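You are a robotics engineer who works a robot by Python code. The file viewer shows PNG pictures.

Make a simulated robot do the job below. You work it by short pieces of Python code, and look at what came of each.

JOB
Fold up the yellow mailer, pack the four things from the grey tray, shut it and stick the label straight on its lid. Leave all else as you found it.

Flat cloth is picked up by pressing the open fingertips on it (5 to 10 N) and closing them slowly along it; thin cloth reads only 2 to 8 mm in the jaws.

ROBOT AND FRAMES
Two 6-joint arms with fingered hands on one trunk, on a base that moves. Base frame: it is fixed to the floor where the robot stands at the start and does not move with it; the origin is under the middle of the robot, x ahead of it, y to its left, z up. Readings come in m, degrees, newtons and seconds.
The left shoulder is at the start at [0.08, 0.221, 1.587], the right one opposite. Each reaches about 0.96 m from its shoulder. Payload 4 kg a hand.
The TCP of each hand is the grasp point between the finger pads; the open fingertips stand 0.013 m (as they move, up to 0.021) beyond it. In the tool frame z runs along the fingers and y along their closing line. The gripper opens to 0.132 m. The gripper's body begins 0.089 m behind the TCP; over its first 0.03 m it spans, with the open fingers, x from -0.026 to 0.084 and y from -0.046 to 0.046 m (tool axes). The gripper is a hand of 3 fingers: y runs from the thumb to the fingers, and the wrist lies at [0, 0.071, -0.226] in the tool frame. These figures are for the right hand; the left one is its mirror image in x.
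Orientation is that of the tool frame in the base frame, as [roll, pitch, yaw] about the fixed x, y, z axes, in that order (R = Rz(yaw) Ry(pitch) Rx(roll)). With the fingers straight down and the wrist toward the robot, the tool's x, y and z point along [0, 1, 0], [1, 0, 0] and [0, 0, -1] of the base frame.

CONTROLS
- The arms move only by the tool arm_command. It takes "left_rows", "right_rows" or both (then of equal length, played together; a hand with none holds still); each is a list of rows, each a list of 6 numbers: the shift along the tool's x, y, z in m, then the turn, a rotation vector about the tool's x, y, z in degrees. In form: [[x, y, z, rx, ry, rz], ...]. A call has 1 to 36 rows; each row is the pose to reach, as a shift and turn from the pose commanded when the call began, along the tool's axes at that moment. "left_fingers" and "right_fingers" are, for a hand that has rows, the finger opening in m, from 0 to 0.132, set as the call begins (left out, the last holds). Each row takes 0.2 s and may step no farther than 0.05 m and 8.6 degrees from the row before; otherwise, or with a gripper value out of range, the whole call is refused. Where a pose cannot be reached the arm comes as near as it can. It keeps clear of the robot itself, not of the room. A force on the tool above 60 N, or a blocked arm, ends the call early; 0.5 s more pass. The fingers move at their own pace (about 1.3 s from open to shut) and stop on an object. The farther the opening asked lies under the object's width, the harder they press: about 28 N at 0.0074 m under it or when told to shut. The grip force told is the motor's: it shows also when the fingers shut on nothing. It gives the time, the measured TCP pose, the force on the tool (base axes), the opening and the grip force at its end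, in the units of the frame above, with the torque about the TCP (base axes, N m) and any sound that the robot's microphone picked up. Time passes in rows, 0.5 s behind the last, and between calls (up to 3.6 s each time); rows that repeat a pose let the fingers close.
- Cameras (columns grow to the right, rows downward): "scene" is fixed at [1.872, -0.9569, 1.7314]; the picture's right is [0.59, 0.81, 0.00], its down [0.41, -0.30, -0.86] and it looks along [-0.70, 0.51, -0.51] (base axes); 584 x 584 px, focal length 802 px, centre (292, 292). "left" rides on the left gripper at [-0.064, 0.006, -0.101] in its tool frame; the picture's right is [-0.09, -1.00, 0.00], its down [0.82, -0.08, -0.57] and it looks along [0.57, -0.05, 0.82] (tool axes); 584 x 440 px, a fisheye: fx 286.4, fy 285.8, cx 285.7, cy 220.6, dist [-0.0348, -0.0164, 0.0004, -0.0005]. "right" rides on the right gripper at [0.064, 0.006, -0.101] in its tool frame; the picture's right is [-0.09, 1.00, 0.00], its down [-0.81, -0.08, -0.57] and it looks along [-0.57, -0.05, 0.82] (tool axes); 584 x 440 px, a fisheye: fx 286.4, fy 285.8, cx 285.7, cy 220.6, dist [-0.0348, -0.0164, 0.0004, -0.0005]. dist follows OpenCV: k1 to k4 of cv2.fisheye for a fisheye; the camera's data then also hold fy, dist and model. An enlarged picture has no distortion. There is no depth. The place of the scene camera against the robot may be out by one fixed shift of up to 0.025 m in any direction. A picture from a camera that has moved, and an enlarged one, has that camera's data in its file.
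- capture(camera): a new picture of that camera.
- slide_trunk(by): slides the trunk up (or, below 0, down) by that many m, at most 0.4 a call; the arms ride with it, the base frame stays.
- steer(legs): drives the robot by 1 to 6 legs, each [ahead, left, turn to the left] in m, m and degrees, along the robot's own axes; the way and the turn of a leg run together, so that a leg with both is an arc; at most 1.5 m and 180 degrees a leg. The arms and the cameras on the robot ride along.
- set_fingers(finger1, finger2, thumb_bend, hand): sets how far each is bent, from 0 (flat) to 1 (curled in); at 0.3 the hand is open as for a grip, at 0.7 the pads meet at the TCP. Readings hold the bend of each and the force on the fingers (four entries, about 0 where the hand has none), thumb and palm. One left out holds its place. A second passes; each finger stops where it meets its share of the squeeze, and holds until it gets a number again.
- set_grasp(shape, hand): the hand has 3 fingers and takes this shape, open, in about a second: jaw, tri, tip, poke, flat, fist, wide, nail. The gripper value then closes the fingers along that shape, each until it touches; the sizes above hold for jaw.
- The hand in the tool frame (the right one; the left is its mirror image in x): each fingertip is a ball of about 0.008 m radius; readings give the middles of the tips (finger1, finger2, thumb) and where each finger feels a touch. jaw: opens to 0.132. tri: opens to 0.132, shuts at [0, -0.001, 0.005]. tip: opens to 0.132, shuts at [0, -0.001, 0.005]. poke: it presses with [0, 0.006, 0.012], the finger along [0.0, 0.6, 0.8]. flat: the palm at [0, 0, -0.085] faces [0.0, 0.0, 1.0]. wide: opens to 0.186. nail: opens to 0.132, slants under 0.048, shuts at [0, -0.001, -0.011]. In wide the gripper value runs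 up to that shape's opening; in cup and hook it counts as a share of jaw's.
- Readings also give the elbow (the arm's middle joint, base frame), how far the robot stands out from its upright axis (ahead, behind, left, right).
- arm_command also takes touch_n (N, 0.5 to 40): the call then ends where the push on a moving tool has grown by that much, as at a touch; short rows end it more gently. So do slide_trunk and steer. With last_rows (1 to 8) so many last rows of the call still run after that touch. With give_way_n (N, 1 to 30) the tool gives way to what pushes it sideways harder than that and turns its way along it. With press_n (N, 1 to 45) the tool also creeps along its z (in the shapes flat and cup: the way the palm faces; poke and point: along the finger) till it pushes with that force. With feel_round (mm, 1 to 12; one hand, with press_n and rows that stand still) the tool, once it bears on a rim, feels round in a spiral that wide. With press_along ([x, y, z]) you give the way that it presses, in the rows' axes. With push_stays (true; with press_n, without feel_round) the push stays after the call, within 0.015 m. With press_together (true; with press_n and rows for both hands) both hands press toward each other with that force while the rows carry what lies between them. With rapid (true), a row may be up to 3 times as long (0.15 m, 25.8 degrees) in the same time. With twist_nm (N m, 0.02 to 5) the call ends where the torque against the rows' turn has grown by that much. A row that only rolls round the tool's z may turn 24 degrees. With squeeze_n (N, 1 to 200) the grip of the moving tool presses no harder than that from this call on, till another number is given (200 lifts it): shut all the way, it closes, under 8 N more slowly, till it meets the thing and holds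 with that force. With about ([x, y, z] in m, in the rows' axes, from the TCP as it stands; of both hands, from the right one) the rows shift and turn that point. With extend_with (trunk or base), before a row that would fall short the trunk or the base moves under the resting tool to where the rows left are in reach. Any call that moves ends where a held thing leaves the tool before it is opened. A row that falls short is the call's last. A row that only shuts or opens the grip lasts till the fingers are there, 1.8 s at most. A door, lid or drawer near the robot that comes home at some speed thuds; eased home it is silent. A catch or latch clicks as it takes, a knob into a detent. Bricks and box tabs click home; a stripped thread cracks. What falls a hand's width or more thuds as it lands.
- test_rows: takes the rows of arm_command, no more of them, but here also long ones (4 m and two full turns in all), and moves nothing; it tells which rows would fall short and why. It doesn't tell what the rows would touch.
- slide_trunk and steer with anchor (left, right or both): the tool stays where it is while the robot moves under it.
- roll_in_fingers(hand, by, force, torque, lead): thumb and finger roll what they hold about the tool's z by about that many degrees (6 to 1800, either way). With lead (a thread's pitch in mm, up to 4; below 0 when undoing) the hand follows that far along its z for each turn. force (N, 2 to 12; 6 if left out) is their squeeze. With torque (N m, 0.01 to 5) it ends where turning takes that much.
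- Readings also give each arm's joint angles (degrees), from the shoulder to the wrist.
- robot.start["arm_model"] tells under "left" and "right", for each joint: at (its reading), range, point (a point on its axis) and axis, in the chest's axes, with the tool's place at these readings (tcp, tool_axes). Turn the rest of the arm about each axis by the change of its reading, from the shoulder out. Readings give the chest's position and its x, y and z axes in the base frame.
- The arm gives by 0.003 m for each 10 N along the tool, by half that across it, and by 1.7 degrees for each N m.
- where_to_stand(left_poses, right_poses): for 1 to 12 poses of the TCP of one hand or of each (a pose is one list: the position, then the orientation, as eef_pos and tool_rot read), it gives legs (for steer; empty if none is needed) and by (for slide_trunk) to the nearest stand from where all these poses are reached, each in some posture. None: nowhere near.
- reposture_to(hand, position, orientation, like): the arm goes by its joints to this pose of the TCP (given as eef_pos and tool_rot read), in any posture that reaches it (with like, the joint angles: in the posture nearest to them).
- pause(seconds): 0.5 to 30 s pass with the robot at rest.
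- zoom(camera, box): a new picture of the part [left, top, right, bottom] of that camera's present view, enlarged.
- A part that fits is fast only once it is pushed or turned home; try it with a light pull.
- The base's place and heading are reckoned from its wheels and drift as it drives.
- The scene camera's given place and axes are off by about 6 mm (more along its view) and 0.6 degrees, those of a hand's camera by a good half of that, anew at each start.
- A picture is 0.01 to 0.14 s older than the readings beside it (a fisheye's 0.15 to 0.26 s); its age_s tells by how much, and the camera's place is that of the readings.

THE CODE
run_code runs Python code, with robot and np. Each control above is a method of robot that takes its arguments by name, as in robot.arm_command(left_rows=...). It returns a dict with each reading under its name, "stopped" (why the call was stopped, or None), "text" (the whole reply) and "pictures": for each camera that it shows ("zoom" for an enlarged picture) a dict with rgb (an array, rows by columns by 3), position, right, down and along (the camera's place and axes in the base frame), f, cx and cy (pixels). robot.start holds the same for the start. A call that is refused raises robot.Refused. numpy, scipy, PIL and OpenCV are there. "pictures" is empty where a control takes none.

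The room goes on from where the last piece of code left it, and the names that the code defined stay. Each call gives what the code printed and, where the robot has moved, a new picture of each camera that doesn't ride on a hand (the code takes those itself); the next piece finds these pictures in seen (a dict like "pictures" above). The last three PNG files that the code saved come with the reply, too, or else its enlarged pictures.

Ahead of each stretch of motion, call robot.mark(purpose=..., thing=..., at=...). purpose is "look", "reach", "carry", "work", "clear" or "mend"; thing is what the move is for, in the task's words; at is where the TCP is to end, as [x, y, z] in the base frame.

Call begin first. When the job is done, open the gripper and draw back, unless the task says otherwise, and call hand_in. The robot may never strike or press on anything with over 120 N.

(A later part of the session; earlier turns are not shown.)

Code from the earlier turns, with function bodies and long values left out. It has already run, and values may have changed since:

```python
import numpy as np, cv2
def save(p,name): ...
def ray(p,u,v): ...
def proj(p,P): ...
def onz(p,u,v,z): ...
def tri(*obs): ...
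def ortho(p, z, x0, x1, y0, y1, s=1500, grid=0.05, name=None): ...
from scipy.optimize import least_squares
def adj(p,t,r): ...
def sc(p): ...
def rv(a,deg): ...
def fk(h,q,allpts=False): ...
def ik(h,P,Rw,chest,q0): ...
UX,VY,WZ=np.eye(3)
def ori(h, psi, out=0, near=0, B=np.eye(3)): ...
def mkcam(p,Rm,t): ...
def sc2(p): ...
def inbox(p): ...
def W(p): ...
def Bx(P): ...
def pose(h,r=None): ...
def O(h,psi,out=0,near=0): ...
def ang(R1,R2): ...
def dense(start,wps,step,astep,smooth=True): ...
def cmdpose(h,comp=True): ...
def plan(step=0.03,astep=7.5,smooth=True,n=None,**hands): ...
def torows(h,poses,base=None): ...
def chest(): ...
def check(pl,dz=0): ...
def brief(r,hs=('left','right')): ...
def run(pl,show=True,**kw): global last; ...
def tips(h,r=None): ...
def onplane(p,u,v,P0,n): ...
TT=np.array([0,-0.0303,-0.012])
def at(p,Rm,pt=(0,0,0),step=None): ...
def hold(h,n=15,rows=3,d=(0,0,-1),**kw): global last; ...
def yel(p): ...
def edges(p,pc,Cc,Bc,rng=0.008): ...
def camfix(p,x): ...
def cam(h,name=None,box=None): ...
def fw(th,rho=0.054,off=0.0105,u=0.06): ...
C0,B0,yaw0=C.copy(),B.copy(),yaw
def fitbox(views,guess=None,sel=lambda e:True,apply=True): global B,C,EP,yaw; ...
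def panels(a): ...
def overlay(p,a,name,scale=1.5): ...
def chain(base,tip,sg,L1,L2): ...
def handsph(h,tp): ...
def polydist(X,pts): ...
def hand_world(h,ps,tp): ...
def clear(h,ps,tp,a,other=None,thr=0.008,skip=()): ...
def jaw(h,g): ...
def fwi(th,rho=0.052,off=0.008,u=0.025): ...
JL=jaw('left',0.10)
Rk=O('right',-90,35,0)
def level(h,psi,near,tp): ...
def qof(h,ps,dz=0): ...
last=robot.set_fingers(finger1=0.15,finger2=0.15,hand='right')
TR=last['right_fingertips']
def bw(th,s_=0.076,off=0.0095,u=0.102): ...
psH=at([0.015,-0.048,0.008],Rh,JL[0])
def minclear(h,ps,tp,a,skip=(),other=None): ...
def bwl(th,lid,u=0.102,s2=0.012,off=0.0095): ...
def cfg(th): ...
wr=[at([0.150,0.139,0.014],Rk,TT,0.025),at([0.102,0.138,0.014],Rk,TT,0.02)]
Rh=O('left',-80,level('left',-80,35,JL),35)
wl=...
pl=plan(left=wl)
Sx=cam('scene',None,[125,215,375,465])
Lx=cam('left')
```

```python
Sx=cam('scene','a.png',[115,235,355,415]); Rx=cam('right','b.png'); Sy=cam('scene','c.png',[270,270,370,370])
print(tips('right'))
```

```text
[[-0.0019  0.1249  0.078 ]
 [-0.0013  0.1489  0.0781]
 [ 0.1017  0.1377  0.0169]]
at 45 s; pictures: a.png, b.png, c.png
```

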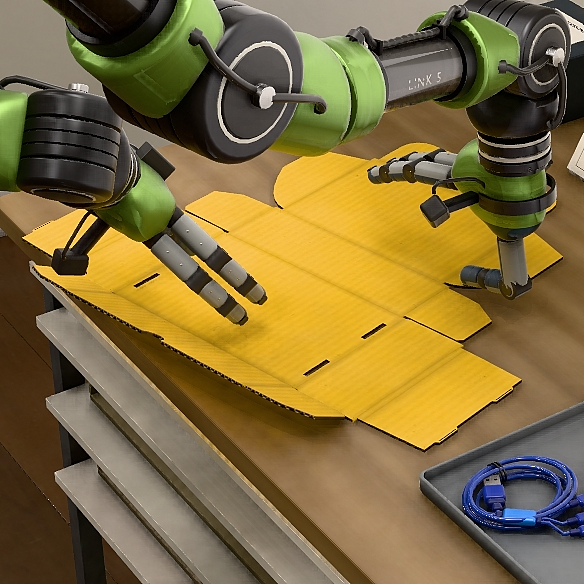

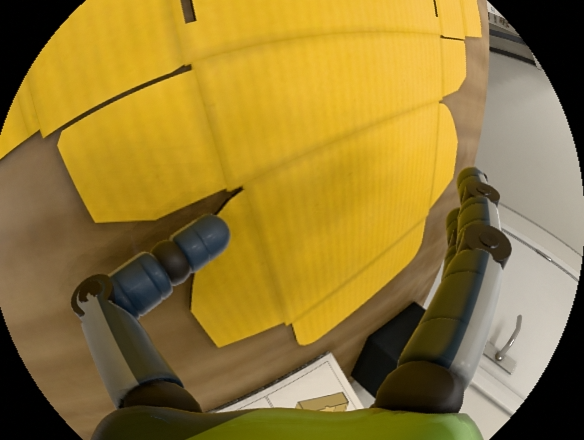

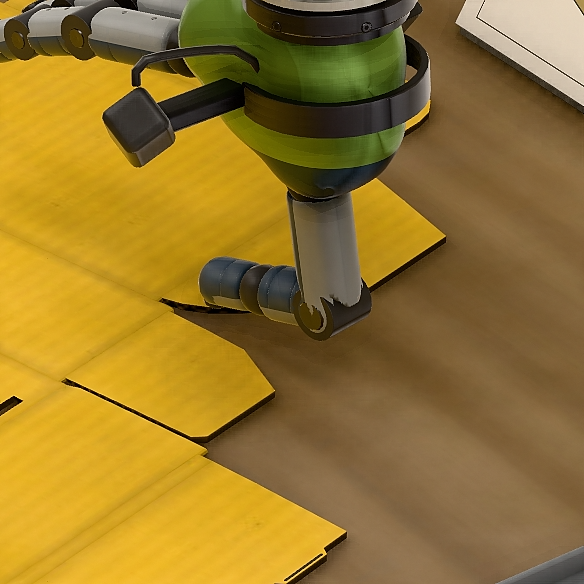

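```python
Sx=cam('scene',None,[115,215,375,475])
fitbox([Sx],[-0.004,-0.01,4.5],lambda e:e[1]>-0.07)
fitbox([Rx],None,lambda e:e[1]>-0.07,apply=False)
overlay(Sx,{'f':40},'a.png',1.8); overlay(Rx,{'f':40},'b.png'); overlay(Lx,{'f':40},'c.png')
print(tips('left'),tips('right'))
print(clear('left',pose('left'),last['left_fingertips'],{'f':40},thr=0.03))
```

```text
n [53] res 0.27 shift [-0.0125 -0.0085  0.    ] turn 5.04 C [ 0.6925 -0.2548  0.8037] yaw 11.27
n [44] res 0.71 shift [0.0015 0.0038 0.    ] turn -0.04 C [ 0.6932 -0.2508  0.8037] yaw 11.23
[[ 0.0255 -0.045   0.0218]
 [ 0.0303 -0.0268  0.0368]
 [-0.0818  0.0033  0.0236]] [[0.0224 0.1319 0.078 ]
 [0.025  0.1557 0.0781]
 [0.1266 0.1356 0.0169]]
f1T/base:13 thT/base:15 f1T/table:16 thT/table:18 cam/f:20 f1d/base:21 f1T/f:22
at 45 s; pictures: a.png, b.png, c.png
```

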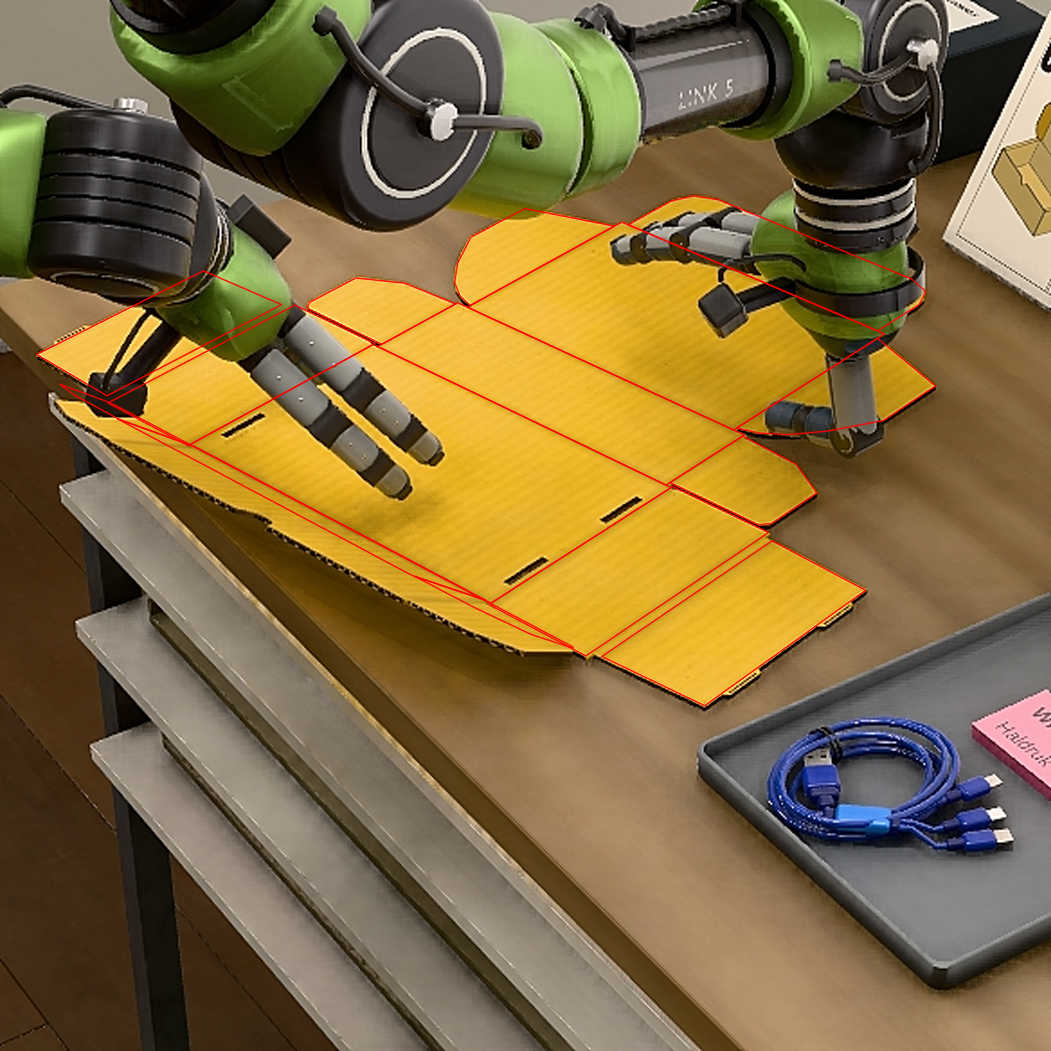

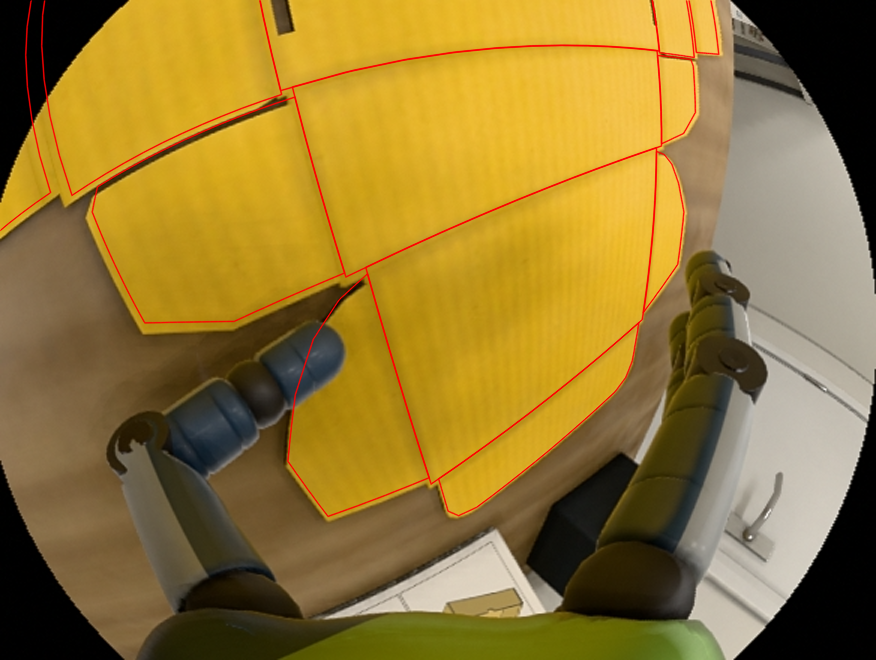

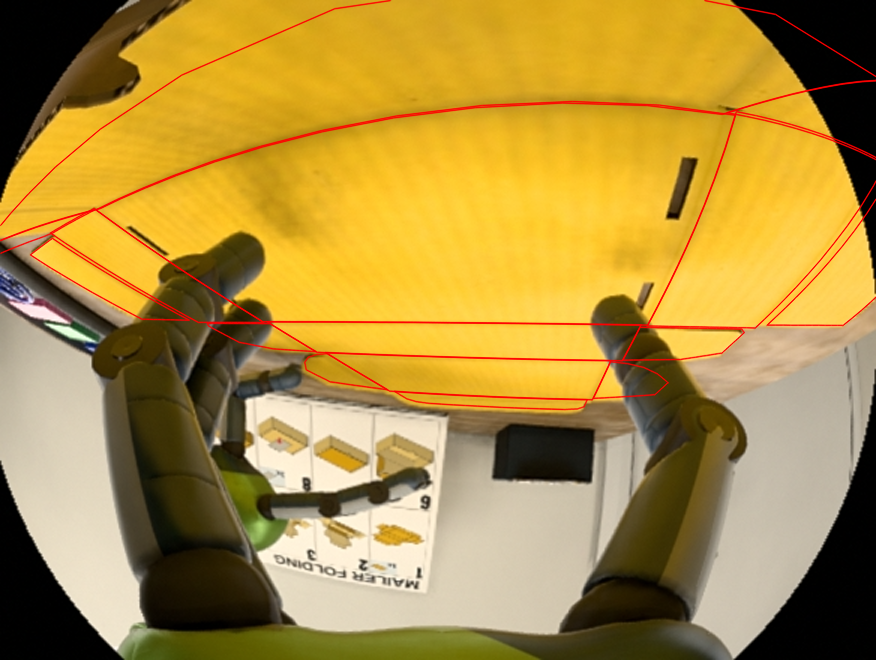

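```python
for f in(26,29,32): 
    print(f,proj(Sx,W(panels({'f':f})['efR'][4]))*1.8)
Cn=C0+B0@np.array([-0.02,-0.068,0]); Bn=B0.copy()
def Wn(p): return Cn+Bn@np.asarray(p,float)
def atn(p,Rm,pt=(0,0,0),step=None):
    o=(Wn(p)-Rm@np.asarray(pt,float),Rm); return o+(step,) if step else o
def fwp(al,rho=0.048,u=-0.035): a=np.radians(al); return np.array([u,-0.0673-rho*np.cos(a),-0.001+rho*np.sin(a)])
PT=np.array([0,0,0.004]); A={'f':29}; J6=jaw('left',0.06)
Rp=O('left',0,0,48)
wl=[at([-0.04,-0.07,0.075],O('left',-50,6,38),PT),at(fwp(42,0.085),O('left',-8,0,46),PT),at(fwp(42),Rp,PT,0.02)]
wr=[at([0.16,0.125,0.035],pose('right')[1],TT),atn([0.20,0.135,0.04],ori('right',-90,35,0,Bn),TT)]
pl=plan(left=wl,right=wr); check(pl)
for a,b in zip(pl['left'],pl['right']): print(clear('left',a,J6,A),'|',clear('right',b,TR,A))
for near in(40,30,20):
    al=90-near; print(near,qof('left',atn(fwp(al)+[0,0,0.13],ori('left',0,0,near,Bn),PT)),qof('left',atn(fwp(al),ori('left',0,0,near,Bn),PT)))
```

```text
26 [464.2484 636.1554]
29 [466.2611 630.0103]
32 [468.4898 623.8679]
left rows 12 err 0.0 min margin (17, array([-74., -19.,   0., 100., -79., -98., -64.])) end [-73. -18.   0.  89. -89. -85. -71.]
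right rows 12 err 0.0 min margin (20, array([ -3.,   9.,   0.,  85.,  -5., -95., -86.])) end [ -3.   9.   0.  85.  -5. -95. -86.]
every row is in reach
left fingertips at the last pose, as now bent (base frame): [[0.673, -0.401, 0.79], [0.697, -0.396, 0.791], [0.67, -0.324, 0.878]]
right fingertips at the last pose, as now bent (base frame): [[0.784, -0.211, 0.904], [0.786, -0.187, 0.902], [0.889, -0.205, 0.842]]
 | 
 | 
 | 
 | 
 | 
 | 
 | 
 | 
 | 
 | 
 | 
f1T/table:-4 f2T/table:-4 f1d/table:0 f2d/table:0 | 
40 (array([-83., -40.,   0., 130., -80., -82., -91.]), np.float64(0.0), 17) (array([-83., -34.,   0., 105., -83., -79., -72.]), np.float64(0.0), 24)
30 (array([ -70.,  -39.,    0.,  136.,  -66.,  -72., -105.]), np.float64(0.0), 11) (array([-70., -35.,   0., 112., -74., -65., -84.]), np.float64(0.0), 31)
20 (array([ -57.,  -35.,    0.,  139.,  -49.,  -69., -122.]), np.float64(0.0), 8) (array([ -57.,  -34.,    0.,  117.,  -58.,  -57., -103.]), np.float64(0.0), 30)
at 45 s; pictures: scene
```

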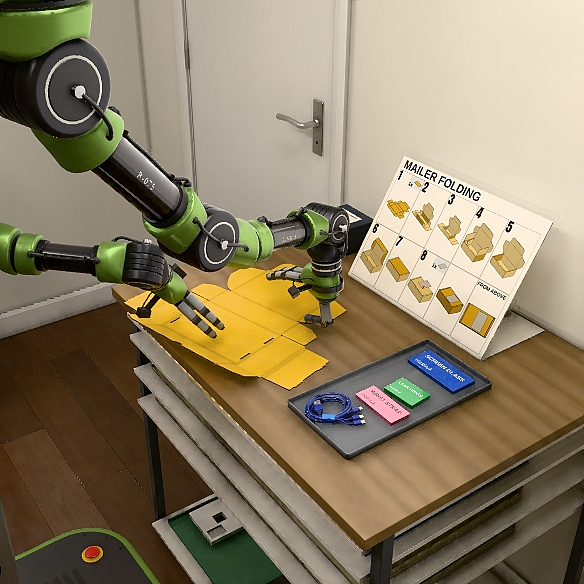

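```python
Rp=O('left',0,0,50)
wl=[at([-0.04,-0.07,0.075],O('left',-50,6,38),PT),at(fwp(38,0.085),O('left',-8,0,48),PT),at(fwp(36,0.046),Rp,PT,0.02)]
pl=plan(left=wl,right=wr)
for a in pl['left'][-3:]: print(clear('left',a,J6,{'f':26}))
robot.mark(purpose='reach',thing='front wall of the yellow mailer',at=list(wl[-1][0]))
run(pl,left_fingers=0.055); print(tips('left'))
Lx=cam('left'); overlay(Lx,{'f':26},'a.png')
```

```text
f1T/table:5 f2T/table:6
f1T/table:-10 f2T/table:-10 f1d/table:-6 f2d/table:-6 f1p/table:6 f2p/table:6
left tcp [-0.0357 -0.1086  0.029 ] F [0.6662 0.7849 0.2   ] w 0.0547 ff [0.0, 0.1, 0.1, 0.0, 0.1, 0.0]
right tcp [0.1709 0.0193 0.0479] F [-0.0192 -0.608  -0.1   ] w 0.1066 ff [0.1, 0.0, 0.1, 0.0, 0.0, 0.0]
t 47.9 stopped None ["left joints allow a turn about the tool's z of: [80.0, -260.0]", "right joints allow a turn about the tool's z of: [40.0, -80.0]"]
[[-0.0481 -0.1272 -0.0008]
 [-0.0239 -0.1275 -0.001 ]
 [-0.0355 -0.0825  0.054 ]]
at 48 s; pictures: scene, a.png
```

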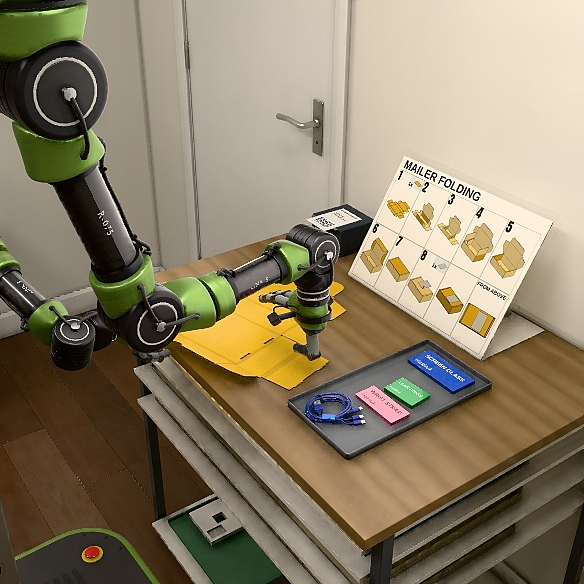

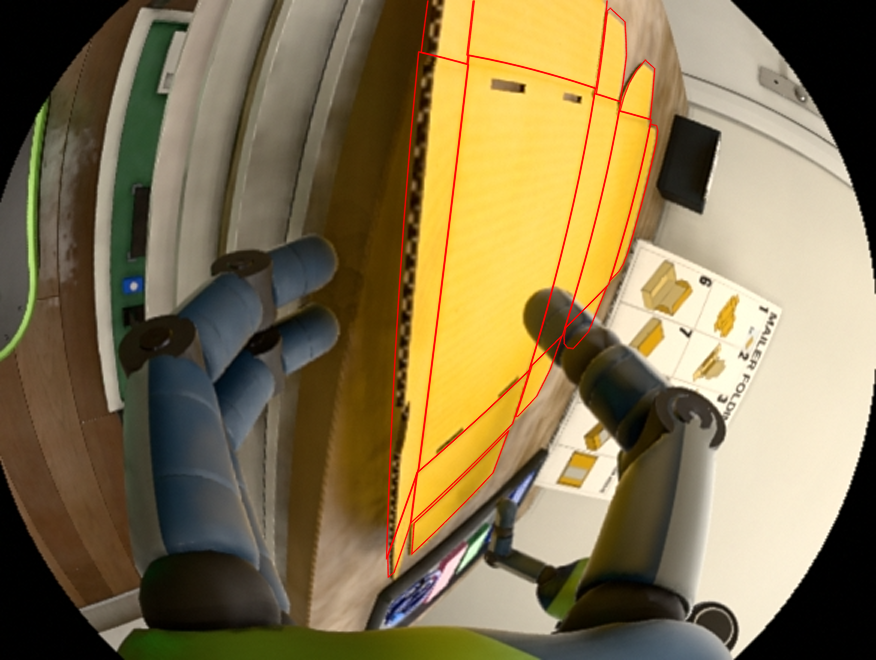

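```python
def grip(h,g,rows=1,**kw):
    global last
    last=robot.arm_command(**{h+'_rows':[[0,0,0,0,0,0]]*rows,h+'_fingers':g},**kw); brief(last,[h]); print(last[h+'_fingertips'])
robot.mark(purpose='carry',thing='yellow mailer (lift its front to get under the lid)',at=list(atn(fwp(55)+[0,0,0.12],ori('left',0,0,35,Bn),PT)[0]))
grip('left',0.0,squeeze_n=14)
wl=[atn(fwp(48,0.046)+[0,0.004,0.035],ori('left',0,0,42,Bn),PT,0.022),atn(fwp(55,0.046)+[0,0.008,0.12],ori('left',0,0,35,Bn),PT,0.03)]
pl=plan(left=wl,astep=5); check(pl)
```

```text
left tcp [-0.0351 -0.1077  0.0281] F [-0.3731  0.6861 -0.4   ] w 0.0 ff [6.8, 6.8, 0.1, 0.0, 13.8, 0.1]
t 50.6 stopped None ["left joints allow a turn about the tool's z of: [80.0, -260.0]"]
[[-0.0125, 0.0099, 0.0058], [0.0121, 0.0096, 0.0049], [0.0003, -0.0048, 0.0035]]
left rows 7 err 0.0 min margin (16, array([-73., -39.,   0., 131., -74., -72., -97.])) end [-73. -39.   0. 131. -74. -72. -97.]
every row is in reach
left fingertips at the last pose, as now bent (base frame): [[0.628, -0.42, 0.954], [0.652, -0.421, 0.954], [0.641, -0.409, 0.963]]
at 51 s; pictures: scene
```

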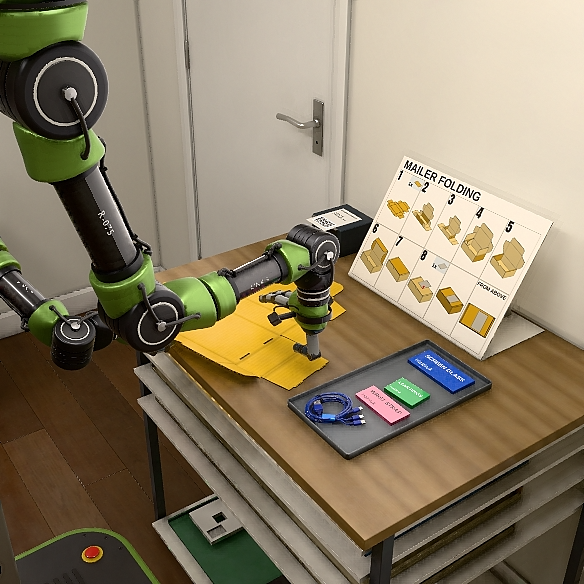

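```python
run(pl)
C,B,yaw=Cn.copy(),Bn.copy(),yaw0
print(tips('left'),tips('right'))
Sx=cam('scene','a.png',[115,235,355,435]); Rx=cam('right','b.png'); Lx=cam('left','c.png')
```

```text
left tcp [-0.083  -0.1465  0.1608] F [ 0.8432  0.1379 -1.    ] w 0.0 ff [6.9, 6.6, 0.1, 0.1, 13.2, 0.0]
t 52.5 stopped None ["left joints allow a turn about the tool's z of: [40.0, -70.0]"]
[[-0.0486 -0.0924  0.1503]
 [-0.024  -0.0926  0.1513]
 [-0.0359 -0.0817  0.1607]] [[0.0964 0.1246 0.1011]
 [0.0972 0.1486 0.1011]
 [0.2    0.1361 0.0398]]
at 53 s; pictures: scene, a.png, b.png, c.png
```

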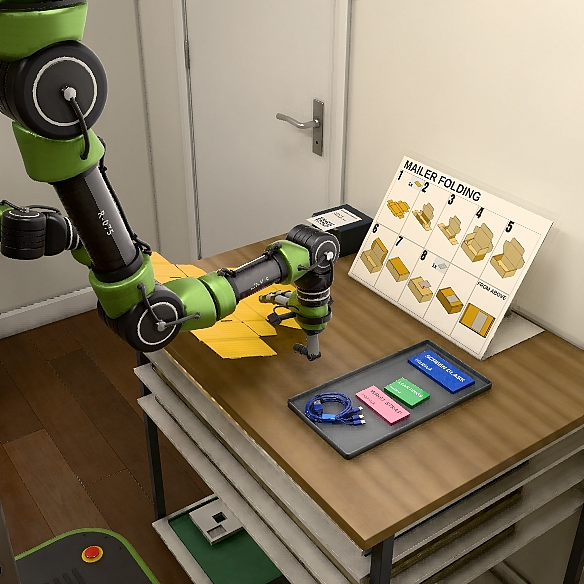

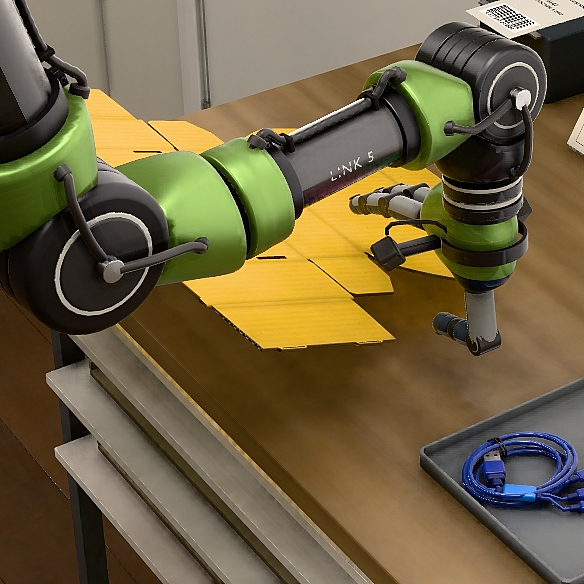

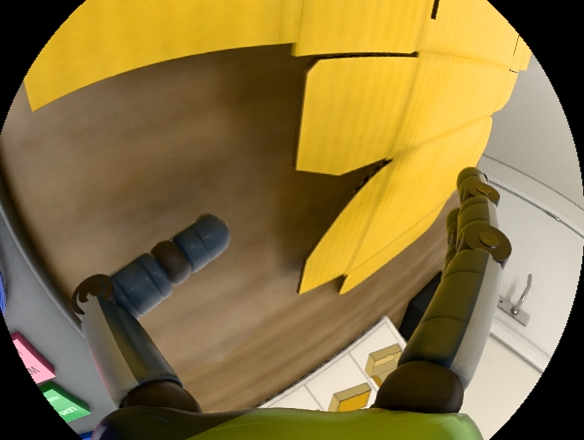

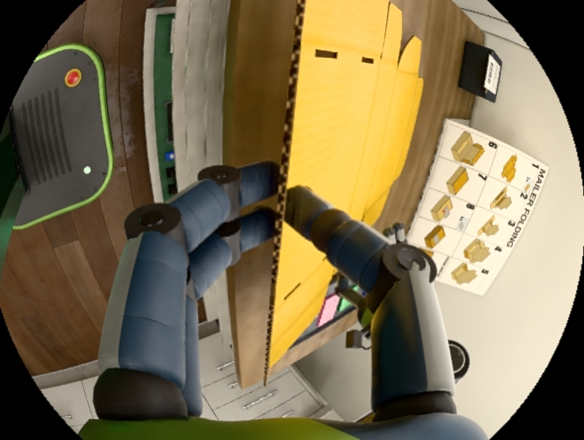

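```python
Sy=cam('scene','a.png',[215,285,305,375])
for nm,a,b in[('eartip',(394,292),(296,171)),('earroot',(307,259),(418,55)),('side',(396,339),(32,111)),('earc',(390,277),(339,175))]:
    X,e=tri((Sx,*a),(Rx,*b)); print(nm,Bx(X),np.round(e,4))
for nm,uv in[('notch',(390,160)),('wing1',(305,262)),('wing2',(298,294)),('tuck',(341,294))]:
    print(nm,Bx(onplane(Rx,*uv,W([{'notch':0.096,'wing1':0.15,'wing2':0.15,'tuck':0.09}[nm],0,0]),B[:,0])))
```

```text
eartip [0.1638 0.1134 0.0584] [0.0014 0.0014]
earroot [0.0995 0.0701 0.0719] [0.0004 0.0004]
side [0.2398 0.0629 0.0762] [0.0011 0.0011]
earc [0.1326 0.1299 0.0496] [0.0007 0.0007]
notch [0.096  0.1318 0.0539]
wing1 [0.15   0.186  0.0382]
wing2 [0.15   0.2269 0.026 ]
tuck [0.09   0.289  0.0095]
at 53 s; pictures: a.png
```

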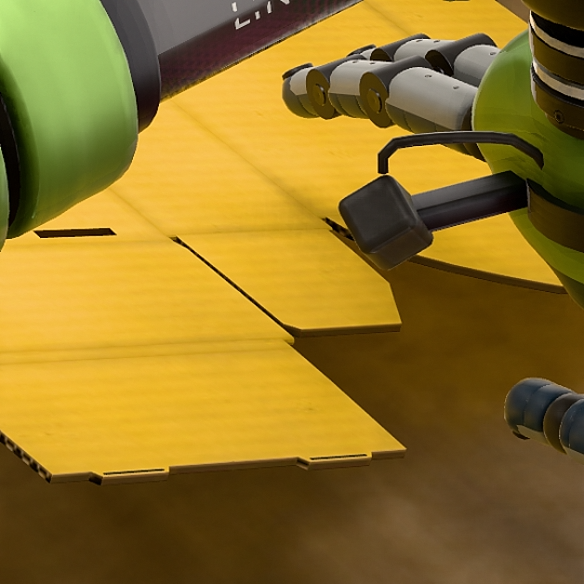

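```python
Rk=O('right',-90,35,0)
wr=[at([0.165,0.146,0.022],Rk,TT,0.025),at([0.094,0.146,0.016],Rk,TT,0.025)]
robot.mark(purpose='reach',thing='back wall of the yellow mailer',at=list(wr[-1][0]))
run(plan(right=wr)); print(tips('right'))
cam('right','a.png')
wl=[at(fwp(55,0.046)+[0.002,0.003,0.03],O('left',0,0,35),PT,0.03),at(fwp(52,0.046)+[0.003,0,0.002],O('left',0,0,38),PT,0.012)]
robot.mark(purpose='carry',thing='yellow mailer (lay it down again)',at=list(wl[-1][0]))
run(plan(left=wl)); print(tips('left'))
Sx=cam('scene',None,[115,235,355,435]); Rx=cam('right'); overlay(Sx,{'f':52,'b':20},'b.png');overlay(Rx,{'f':52,'b':20},'c.png')
for psi in(-90,-85,-80):
    for near in(28,35):
        o=level('left',psi,near,JL); Rm=O('left',psi,o,near); ps=at([0.015,-0.028,0.008],Rm,JL[0])
        print(psi,near,round(o,1),qof('left',ps),Bx(ps[0]+Rm@np.array(JL[2])),clear('left',ps,JL,{'f':35,'b':148,'l':-35},thr=0.005,skip=('f1T','f2T','thT')))
```

```text
right tcp [0.0611 0.1475 0.0208] F [-0.1163  0.2941  1.6   ] w 0.1066 ff [0.0, 0.1, 0.0, 0.1, 0.0, 0.0]
t 54.6 stopped None ["right joints allow a turn about the tool's z of: [260.0, -90.0]"]
[[-0.0111  0.135   0.0739]
 [-0.0104  0.159   0.0741]
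 [ 0.0928  0.1478  0.0134]]
left tcp [-0.0304 -0.0965  0.0417] F [ 0.011  -0.1997 -0.3   ] w 0.0 ff [7.5, 6.7, 0.0, 0.0, 14.3, 0.0]
t 56.3 stopped None ["left joints allow a turn about the tool's z of: [50.0, -280.0]"]
[[-0.0425 -0.1018  0.0305]
 [-0.0189 -0.1004  0.0324]
 [-0.03   -0.0906  0.0419]]
-90 28 3.6 (array([-44., -18.,   0., 104., -44., -94., -39.]), np.float64(0.0), 21) [-0.1018 -0.0144  0.008 ] box/l:-10 box/t:-7
-90 35 4.6 (array([-47., -20.,   0., 103., -48., -91., -30.]), np.float64(0.0), 24) [-0.1017 -0.0134  0.008 ] 
-85 28 6.3 (array([-43., -19.,   0., 104., -45., -89., -43.]), np.float64(0.0), 26) [-0.0999 -0.0029  0.008 ] box/l:-15 box/t:-6 palm/l:5
-85 35 8.2 (array([-45., -22.,   0., 104., -49., -84., -35.]), np.float64(0.0), 31) [-0.0995 -0.001   0.008 ] box/l:1 box/t:2
-80 28 9.2 (array([-41., -20.,   0., 105., -45., -83., -48.]), np.float64(0.0), 32) [-0.0968  0.0084  0.008 ] box/l:-12 box/t:-4 palm/l:0 palm/t:3 thp/wL:5
-80 35 12.0 (array([-43., -23.,   0., 105., -50., -76., -39.]), np.float64(0.0), 39) [-0.0959  0.0112  0.008 ] box/l:-5 box/t:-1
at 56 s; pictures: scene, a.png, b.png, c.png
```

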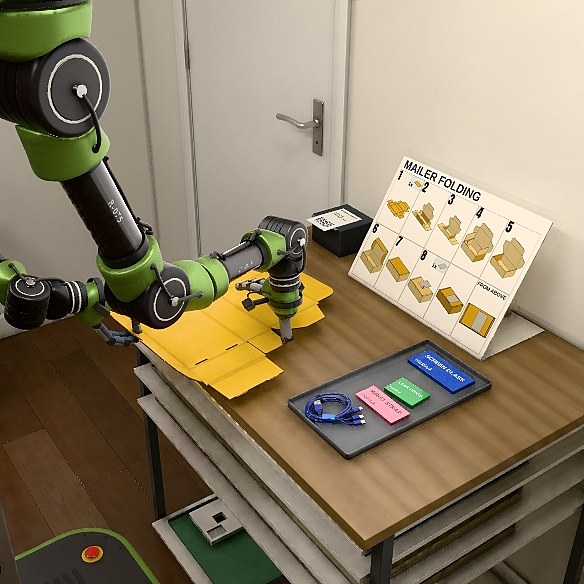

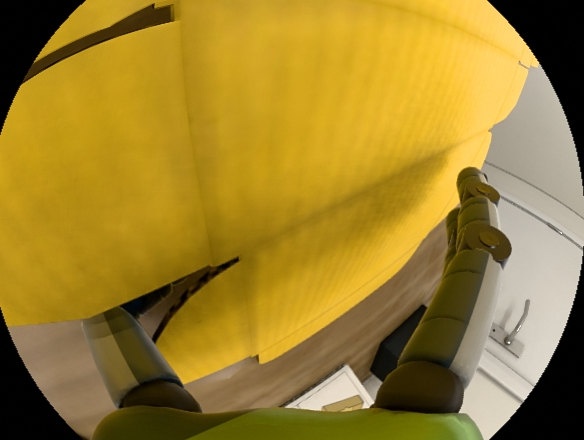

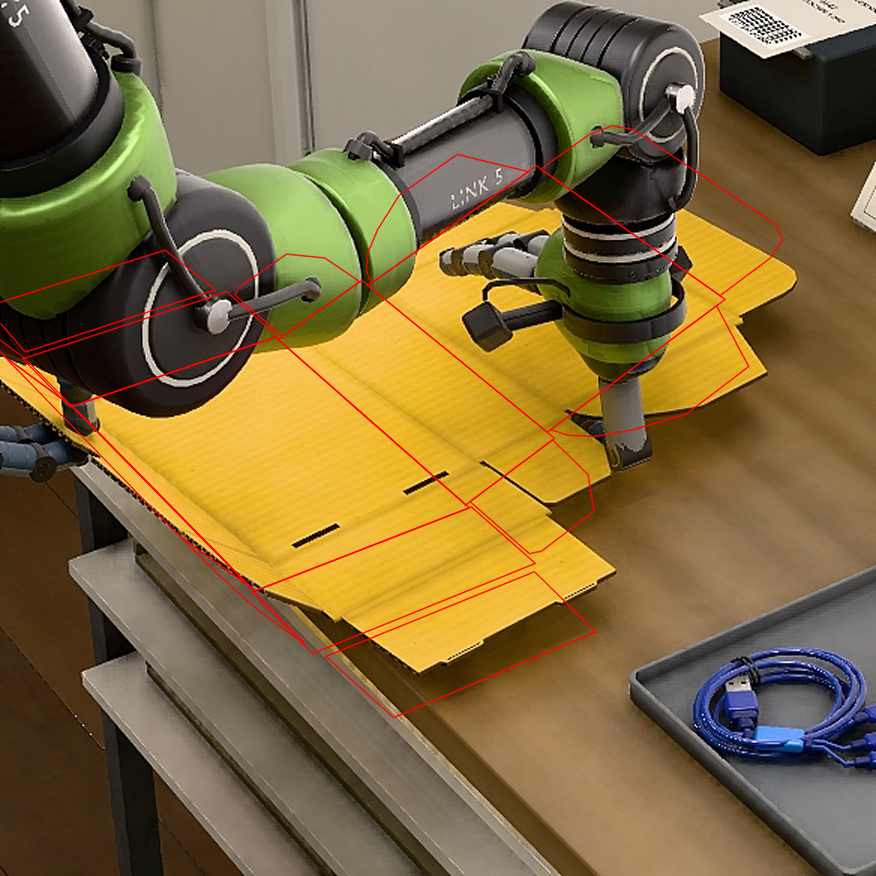

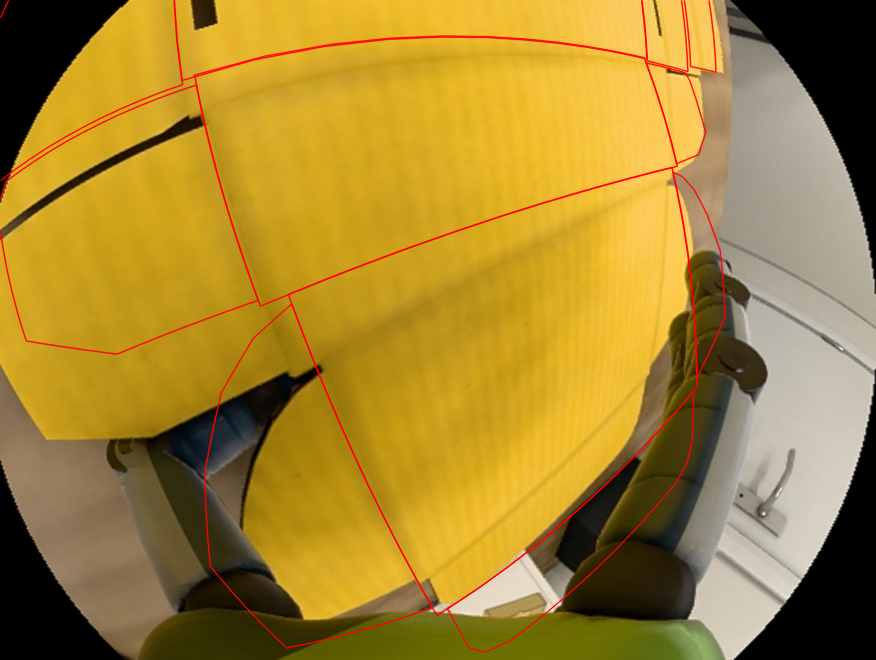

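```python
Rh=O('left',-85,level('left',-85,33,JL),33)
P_,R_=pose('left')
wl=[(P_-R_[:,2]*0.004,R_,0.002),(P_-R_[:,2]*0.04+[0,0,0.015],R_,0.02),at([-0.036,-0.06,0.095],O('left',-40,4,35),PT),at([0.018,-0.026,0.045],Rh,JL[0])]
pl=plan(left=wl); check(pl)
for a in pl['left']: print(clear('left',a,JL,{'f':40},other=('right',pose('right'),TR)))
robot.mark(purpose='reach',thing='base of the yellow mailer (hold it down)',at=list(wl[-1][0]))
run(pl,left_fingers=0.10,squeeze_n=200); print(tips('left'))
Sx=cam('scene',None,[115,235,355,435]); Lx=cam('left'); overlay(Sx,{'f':40,'b':10},'b.png');overlay(Lx,{'f':40,'b':10},'c.png')
```

```text
left rows 16 err 0.0 min margin (18, array([-89., -37.,   0., 117., -78., -88., -78.])) end [-45. -21.   0. 111. -47. -89. -42.]
every row is in reach
left fingertips at the last pose, as now bent (base frame): [[0.65, -0.348, 0.843], [0.651, -0.328, 0.857], [0.636, -0.336, 0.85]]
f1T/table:-3 f2T/table:-3 f1d/table:6 f2d/table:6
f1T/table:-1 f2T/table:-1














left tcp [-0.0399 -0.0116  0.0512] F [-0.4268  0.4773  0.    ] w 0.1019 ff [0.0, 0.0, 0.0, 0.1, 0.0, 0.0]
t 60.1 stopped None ["left joints allow a turn about the tool's z of: [100.0, -240.0]"]
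[[ 0.0163 -0.0263  0.0432]
 [ 0.0183 -0.0061  0.0556]
 [-0.0973 -0.0006  0.0437]]
at 60 s; pictures: scene, b.png, c.png
```

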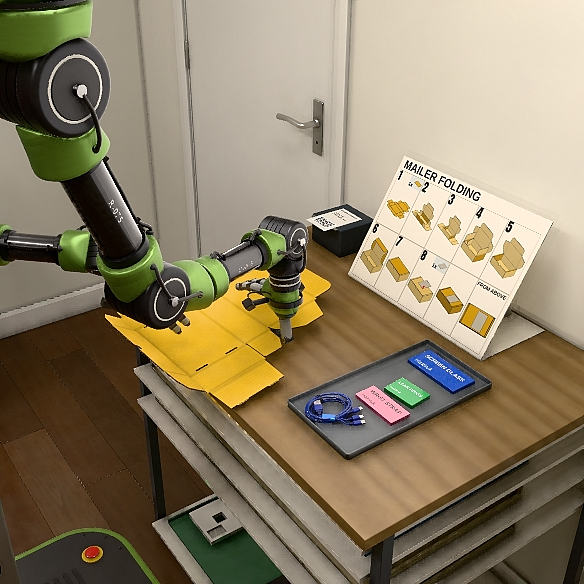

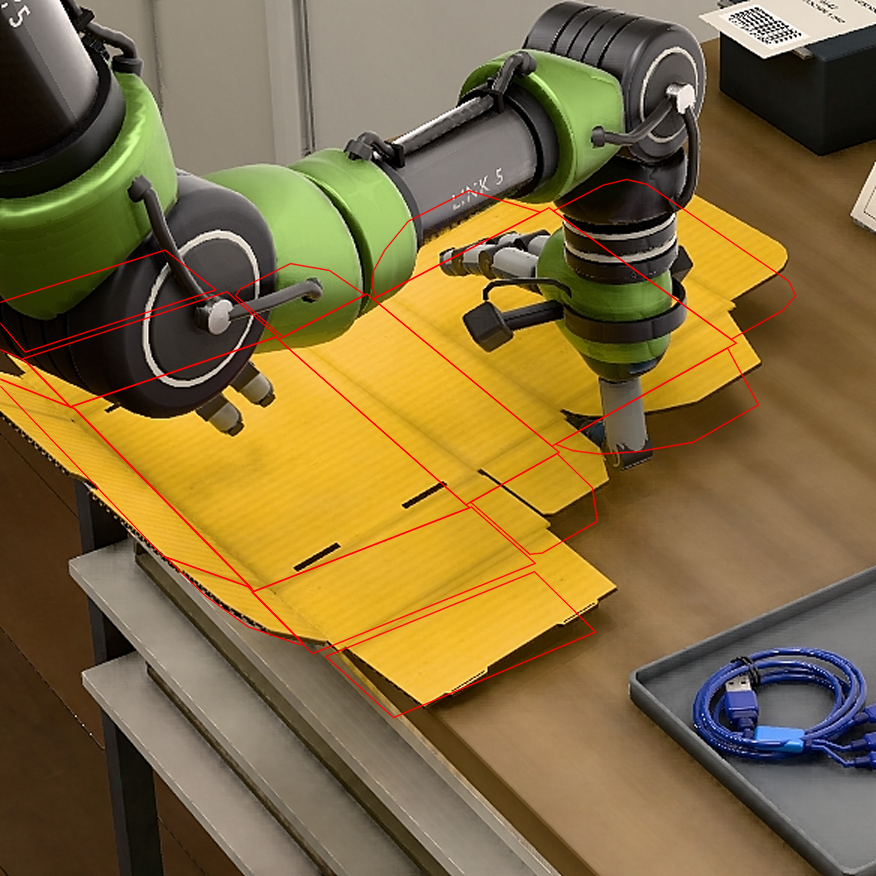

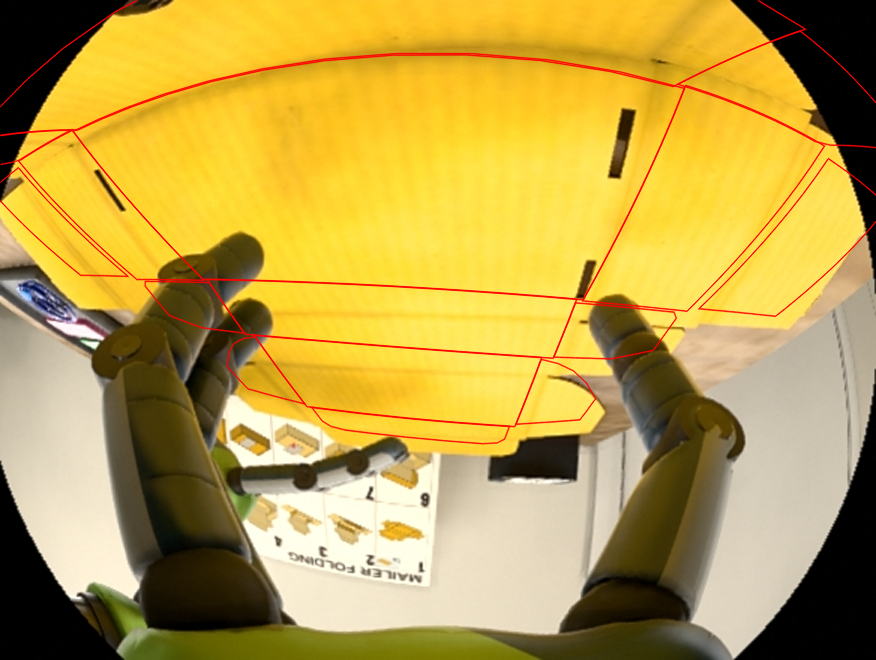

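```python
wl=[at([0.024,-0.021,0.02],Rh,JL[0],0.012)]
robot.mark(purpose='work',thing='base of the yellow mailer (hold it down)',at=list(at([0.024,-0.021,0.008],Rh,JL[0])[0]))
run(plan(left=wl+[at([0.024,-0.021,0.0],Rh,JL[0],0.006)]),touch_n=7); print(tips('left'))
hold('left',28)
Sx=cam('scene',None,[115,235,355,435]); Lx=cam('left'); Rx=cam('right')
fitbox([Sx,Lx],[0.008,0,0],lambda e:abs(e[1])<0.07,apply=False)
overlay(Sx,{'f':38,'b':20},'a.png');overlay(Lx,{'f':38,'b':20},'b.png');overlay(Rx,{'f':38,'b':20},'c.png')
```

```text
left tcp [-0.0336 -0.0047  0.0216] F [-0.0493  0.8986  0.7   ] w 0.0991 ff [0.3, 0.1, 0.0, 0.0, 0.5, 0.0]
t 62.3 stopped stopped in row 5 (left hand): the force on the tool changed by as much as was asked; the commanded pose now lies on the row's line, as far along as the tool got ["left joints allow a turn about the tool's z of: [250.0, -360.0]", "stopped in row 5 (left hand): the force on the tool changed by as much as was asked; the commanded pose now lies on the row's line, as far along as the tool got"]
[[ 0.0235 -0.0202  0.0148]
 [ 0.0245  0.0009  0.0266]
 [-0.0923  0.0054  0.0149]]
left tcp [-0.0319 -0.0053  0.0194] F [ 0.6747 -3.1678 20.6   ] w 0.1008 ff [6.3, 0.0, 0.0, 0.0, 14.7, 0.0]
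t 63.2 stopped None ["left joints allow a turn about the tool's z of: [110.0, -240.0]"]
[[ 0.0251 -0.021   0.0119]
 [ 0.0263  0.      0.0238]
 [-0.0909  0.0057  0.013 ]]
n [4, 0] res 0.05 shift [-0.01    0.0769  0.    ] turn 7.2 C [ 0.6749 -0.2519  0.8037] yaw 4.05
at 63 s; pictures: scene, a.png, b.png, c.png
```

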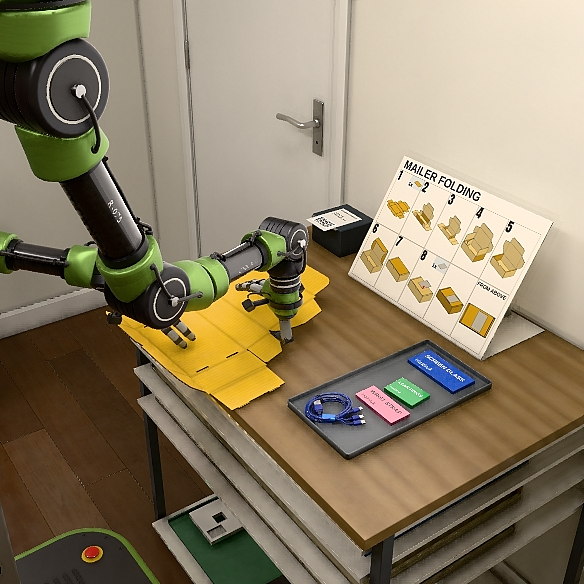

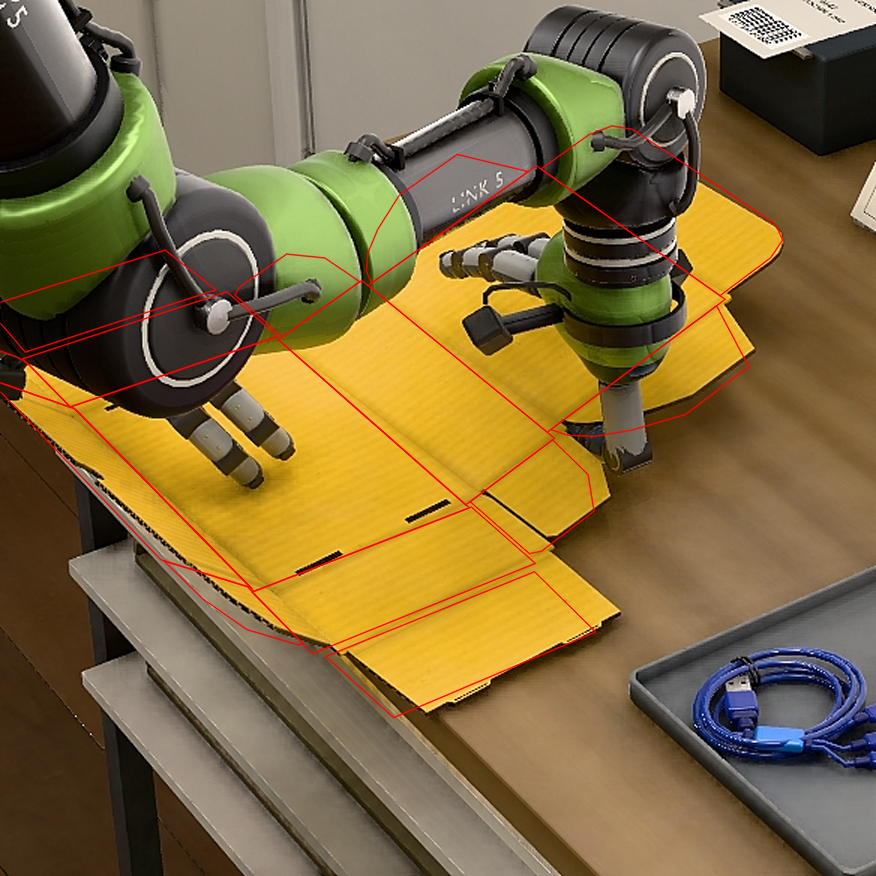

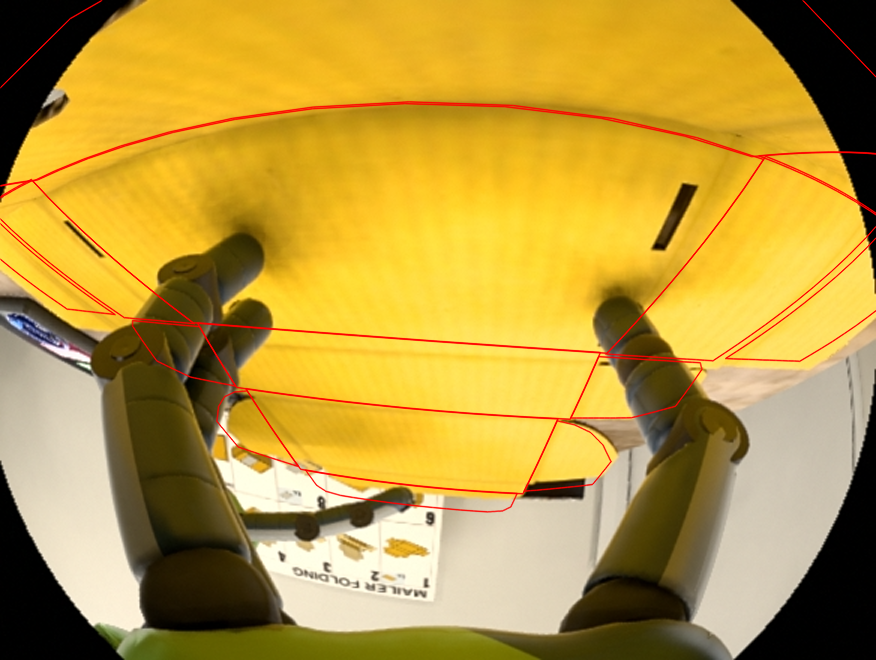

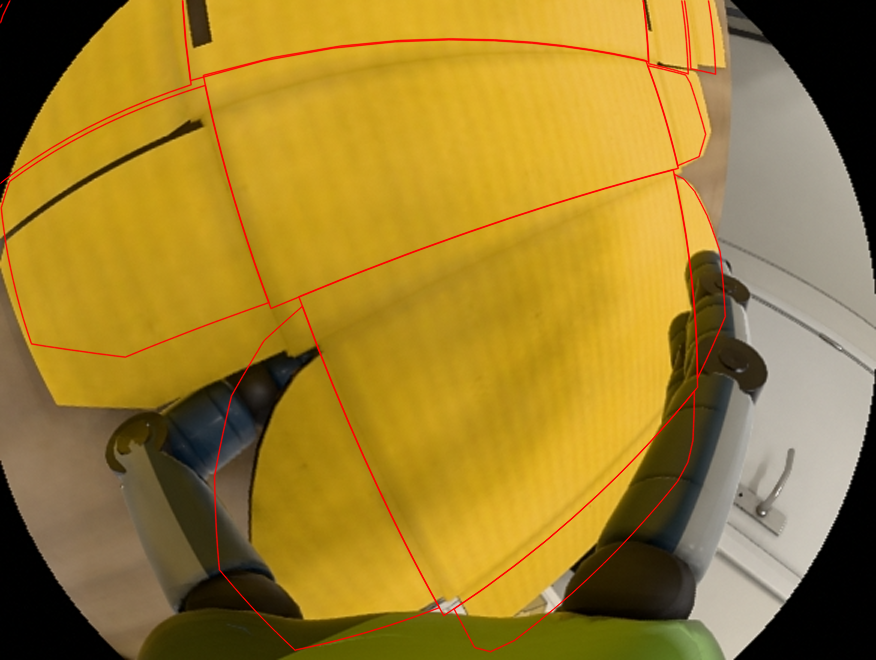

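```python
def fitpts(obs,apply=True,ang_={}):
    global C,B,yaw
    def res(x):
        Cc=np.array([x[0],x[1],C[2]]);Bc=rv(WZ,np.degrees(x[2])); o=[]
        for p,u,v,m in obs:
            m=np.array(list(m)+[0]*(3-len(m)),float); o+=list((Bc.T@(onz(p,u,v,C[2]+m[2])-Cc)-m)[:2])
        return np.array(o)
    s=least_squares(res,[C[0],C[1],np.radians(yaw)]); x=s.x; Cn_=np.array([x[0],x[1],C[2]])
    print('res mm',np.round(s.fun*1000,1),'shift',Bx(Cn_),'turn',round(np.degrees(x[2])-yaw,2),'C',Cn_,'yaw',round(np.degrees(x[2]),2))
    if apply: C=Cn_; yaw=np.degrees(x[2]); B=rv(WZ,yaw)
k=1/1.5
fitpts([(Sx,321*k,562*k,(0.1025,-0.0355)),(Sx,428*k,511*k,(0.1025,0.0355)),(Sx,426*k,711*k,(0.241,-0.0612)),(Sx,620*k,615*k,(0.241,0.0612)),(Lx,675*k,216*k,(-0.1025,-0.0355)),(Rx,203*k,44*k,(0.1025,0.0495))])
print(tips('right'),tips('left'))
psH=pose('left'); JH=last['left_fingertips']
def cfg(th): return {'f':38,'b':th,'l':min(12,113-th),'wR':4}
OR={25:(-80,45,2),40:(-55,60,2),55:(-38,68,0),70:(-32,69,0),85:(-30,69,0),100:(-30,69,0),115:(-30,69,0),130:(-30,68,0),140:(-31,67,0),150:(-32,66,0)}
wr=[]
for th,o in OR.items():
    a=cfg(th); p=bwl(th,a['l'],0.098,0.012 if th<=105 else (0.007 if th<125 else 0.003),0.009); ps=at(p,O('right',*o),TT,0.016); wr.append(ps)
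    print(th,np.round(p,3),qof('right',ps),clear('right',ps,TR,a,('left',psH,JH)),'|',clear('left',psH,JH,a,skip=('f1T','thT','f1d','thd')))
```

```text
res mm [ 0.3  0.8 -2.9  2.2 -0.5 -2.2 -2.   0.4  2.4 -0.5  2.7 -0.7] shift [0.0025 0.0029 0.    ] turn 3.65 C [ 0.6833 -0.3264  0.8037] yaw 0.51
[[-0.0038  0.1323  0.074 ]
 [-0.0016  0.1562  0.0742]
 [ 0.1017  0.1382  0.0103]] [[ 0.0211 -0.0253  0.0119]
 [ 0.0236 -0.0044  0.0238]
 [-0.093   0.0087  0.013 ]]
25 [0.098 0.14  0.026] (array([-12.,  11.,   0.,  79.,   4., -81., -88.]), np.float64(0.0), 34) thp/wR:1 thT/wR:2 thT/l:2 thd/wR:2 thd/l:7 thT/b:7 | 
40 [0.098 0.13  0.044] (array([  -4.,    2.,    0.,   85.,   26.,  -63., -118.]), np.float64(0.0), 52) thT/wR:2 thT/l:2 thp/wR:3 thd/wR:6 thT/b:7 | 
55 [0.098 0.117 0.058] (array([   1.,   -1.,    0.,   85.,   44.,  -57., -142.]), np.float64(0.0), 30) thT/wR:2 thT/l:2 palm/wR:7 thT/b:7 | 
70 [0.098 0.099 0.069] (array([   2.,   -5.,    0.,   89.,   50.,  -55., -149.]), np.float64(0.0), 23) thT/wR:2 thT/l:2 palm/wR:5 thT/b:7 | 
85 [0.098 0.08  0.075] (array([   2.,   -8.,    0.,   92.,   51.,  -55., -151.]), np.float64(0.0), 21) thT/wR:2 thT/l:2 palm/wR:4 thT/b:7 | 
100 [0.098 0.06  0.076] (array([   2.,  -11.,    0.,   95.,   51.,  -56., -152.]), np.float64(0.0), 20) f2p/wR:-9 palm/wR:-2 thT/wR:2 thT/l:2 thT/b:7 thd/wR:8 | 
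115 [0.098 0.046 0.066] (array([   3.,  -13.,    0.,   95.,   52.,  -55., -154.]), np.float64(0.0), 18) f2p/wR:-10 palm/wR:-2 thT/wR:2 thT/l:2 thT/b:4 thT/ebR:7 thd/b:8 | 
130 [0.098 0.034 0.054] (array([   2.,  -14.,    0.,   95.,   52.,  -53., -155.]), np.float64(0.0), 17) f2p/wR:-10 palm/wR:-3 thT/wR:2 thT/l:2 thT/b:2 thT/ebR:5 thd/ebR:6 | box/l:7
140 [0.098 0.026 0.046] (array([   2.,  -15.,    0.,   95.,   50.,  -52., -154.]), np.float64(0.0), 18) f2p/wR:-11 palm/wR:-4 thT/wR:2 thT/l:2 thT/b:2 thT/ebR:4 thd/ebR:5 | box/l:-3 box/t:1
150 [0.098 0.02  0.037] (array([   1.,  -16.,    0.,   95.,   49.,  -51., -153.]), np.float64(0.0), 19) f2p/wR:-11 palm/wR:-6 thT/wR:2 thT/l:2 thT/b:2 thd/ebR:4 thd/b:4 | box/l:-13 box/t:-10 thp/wL:5 palm/l:6 thp/l:7
at 63 s; pictures: none, as the robot has not moved
```

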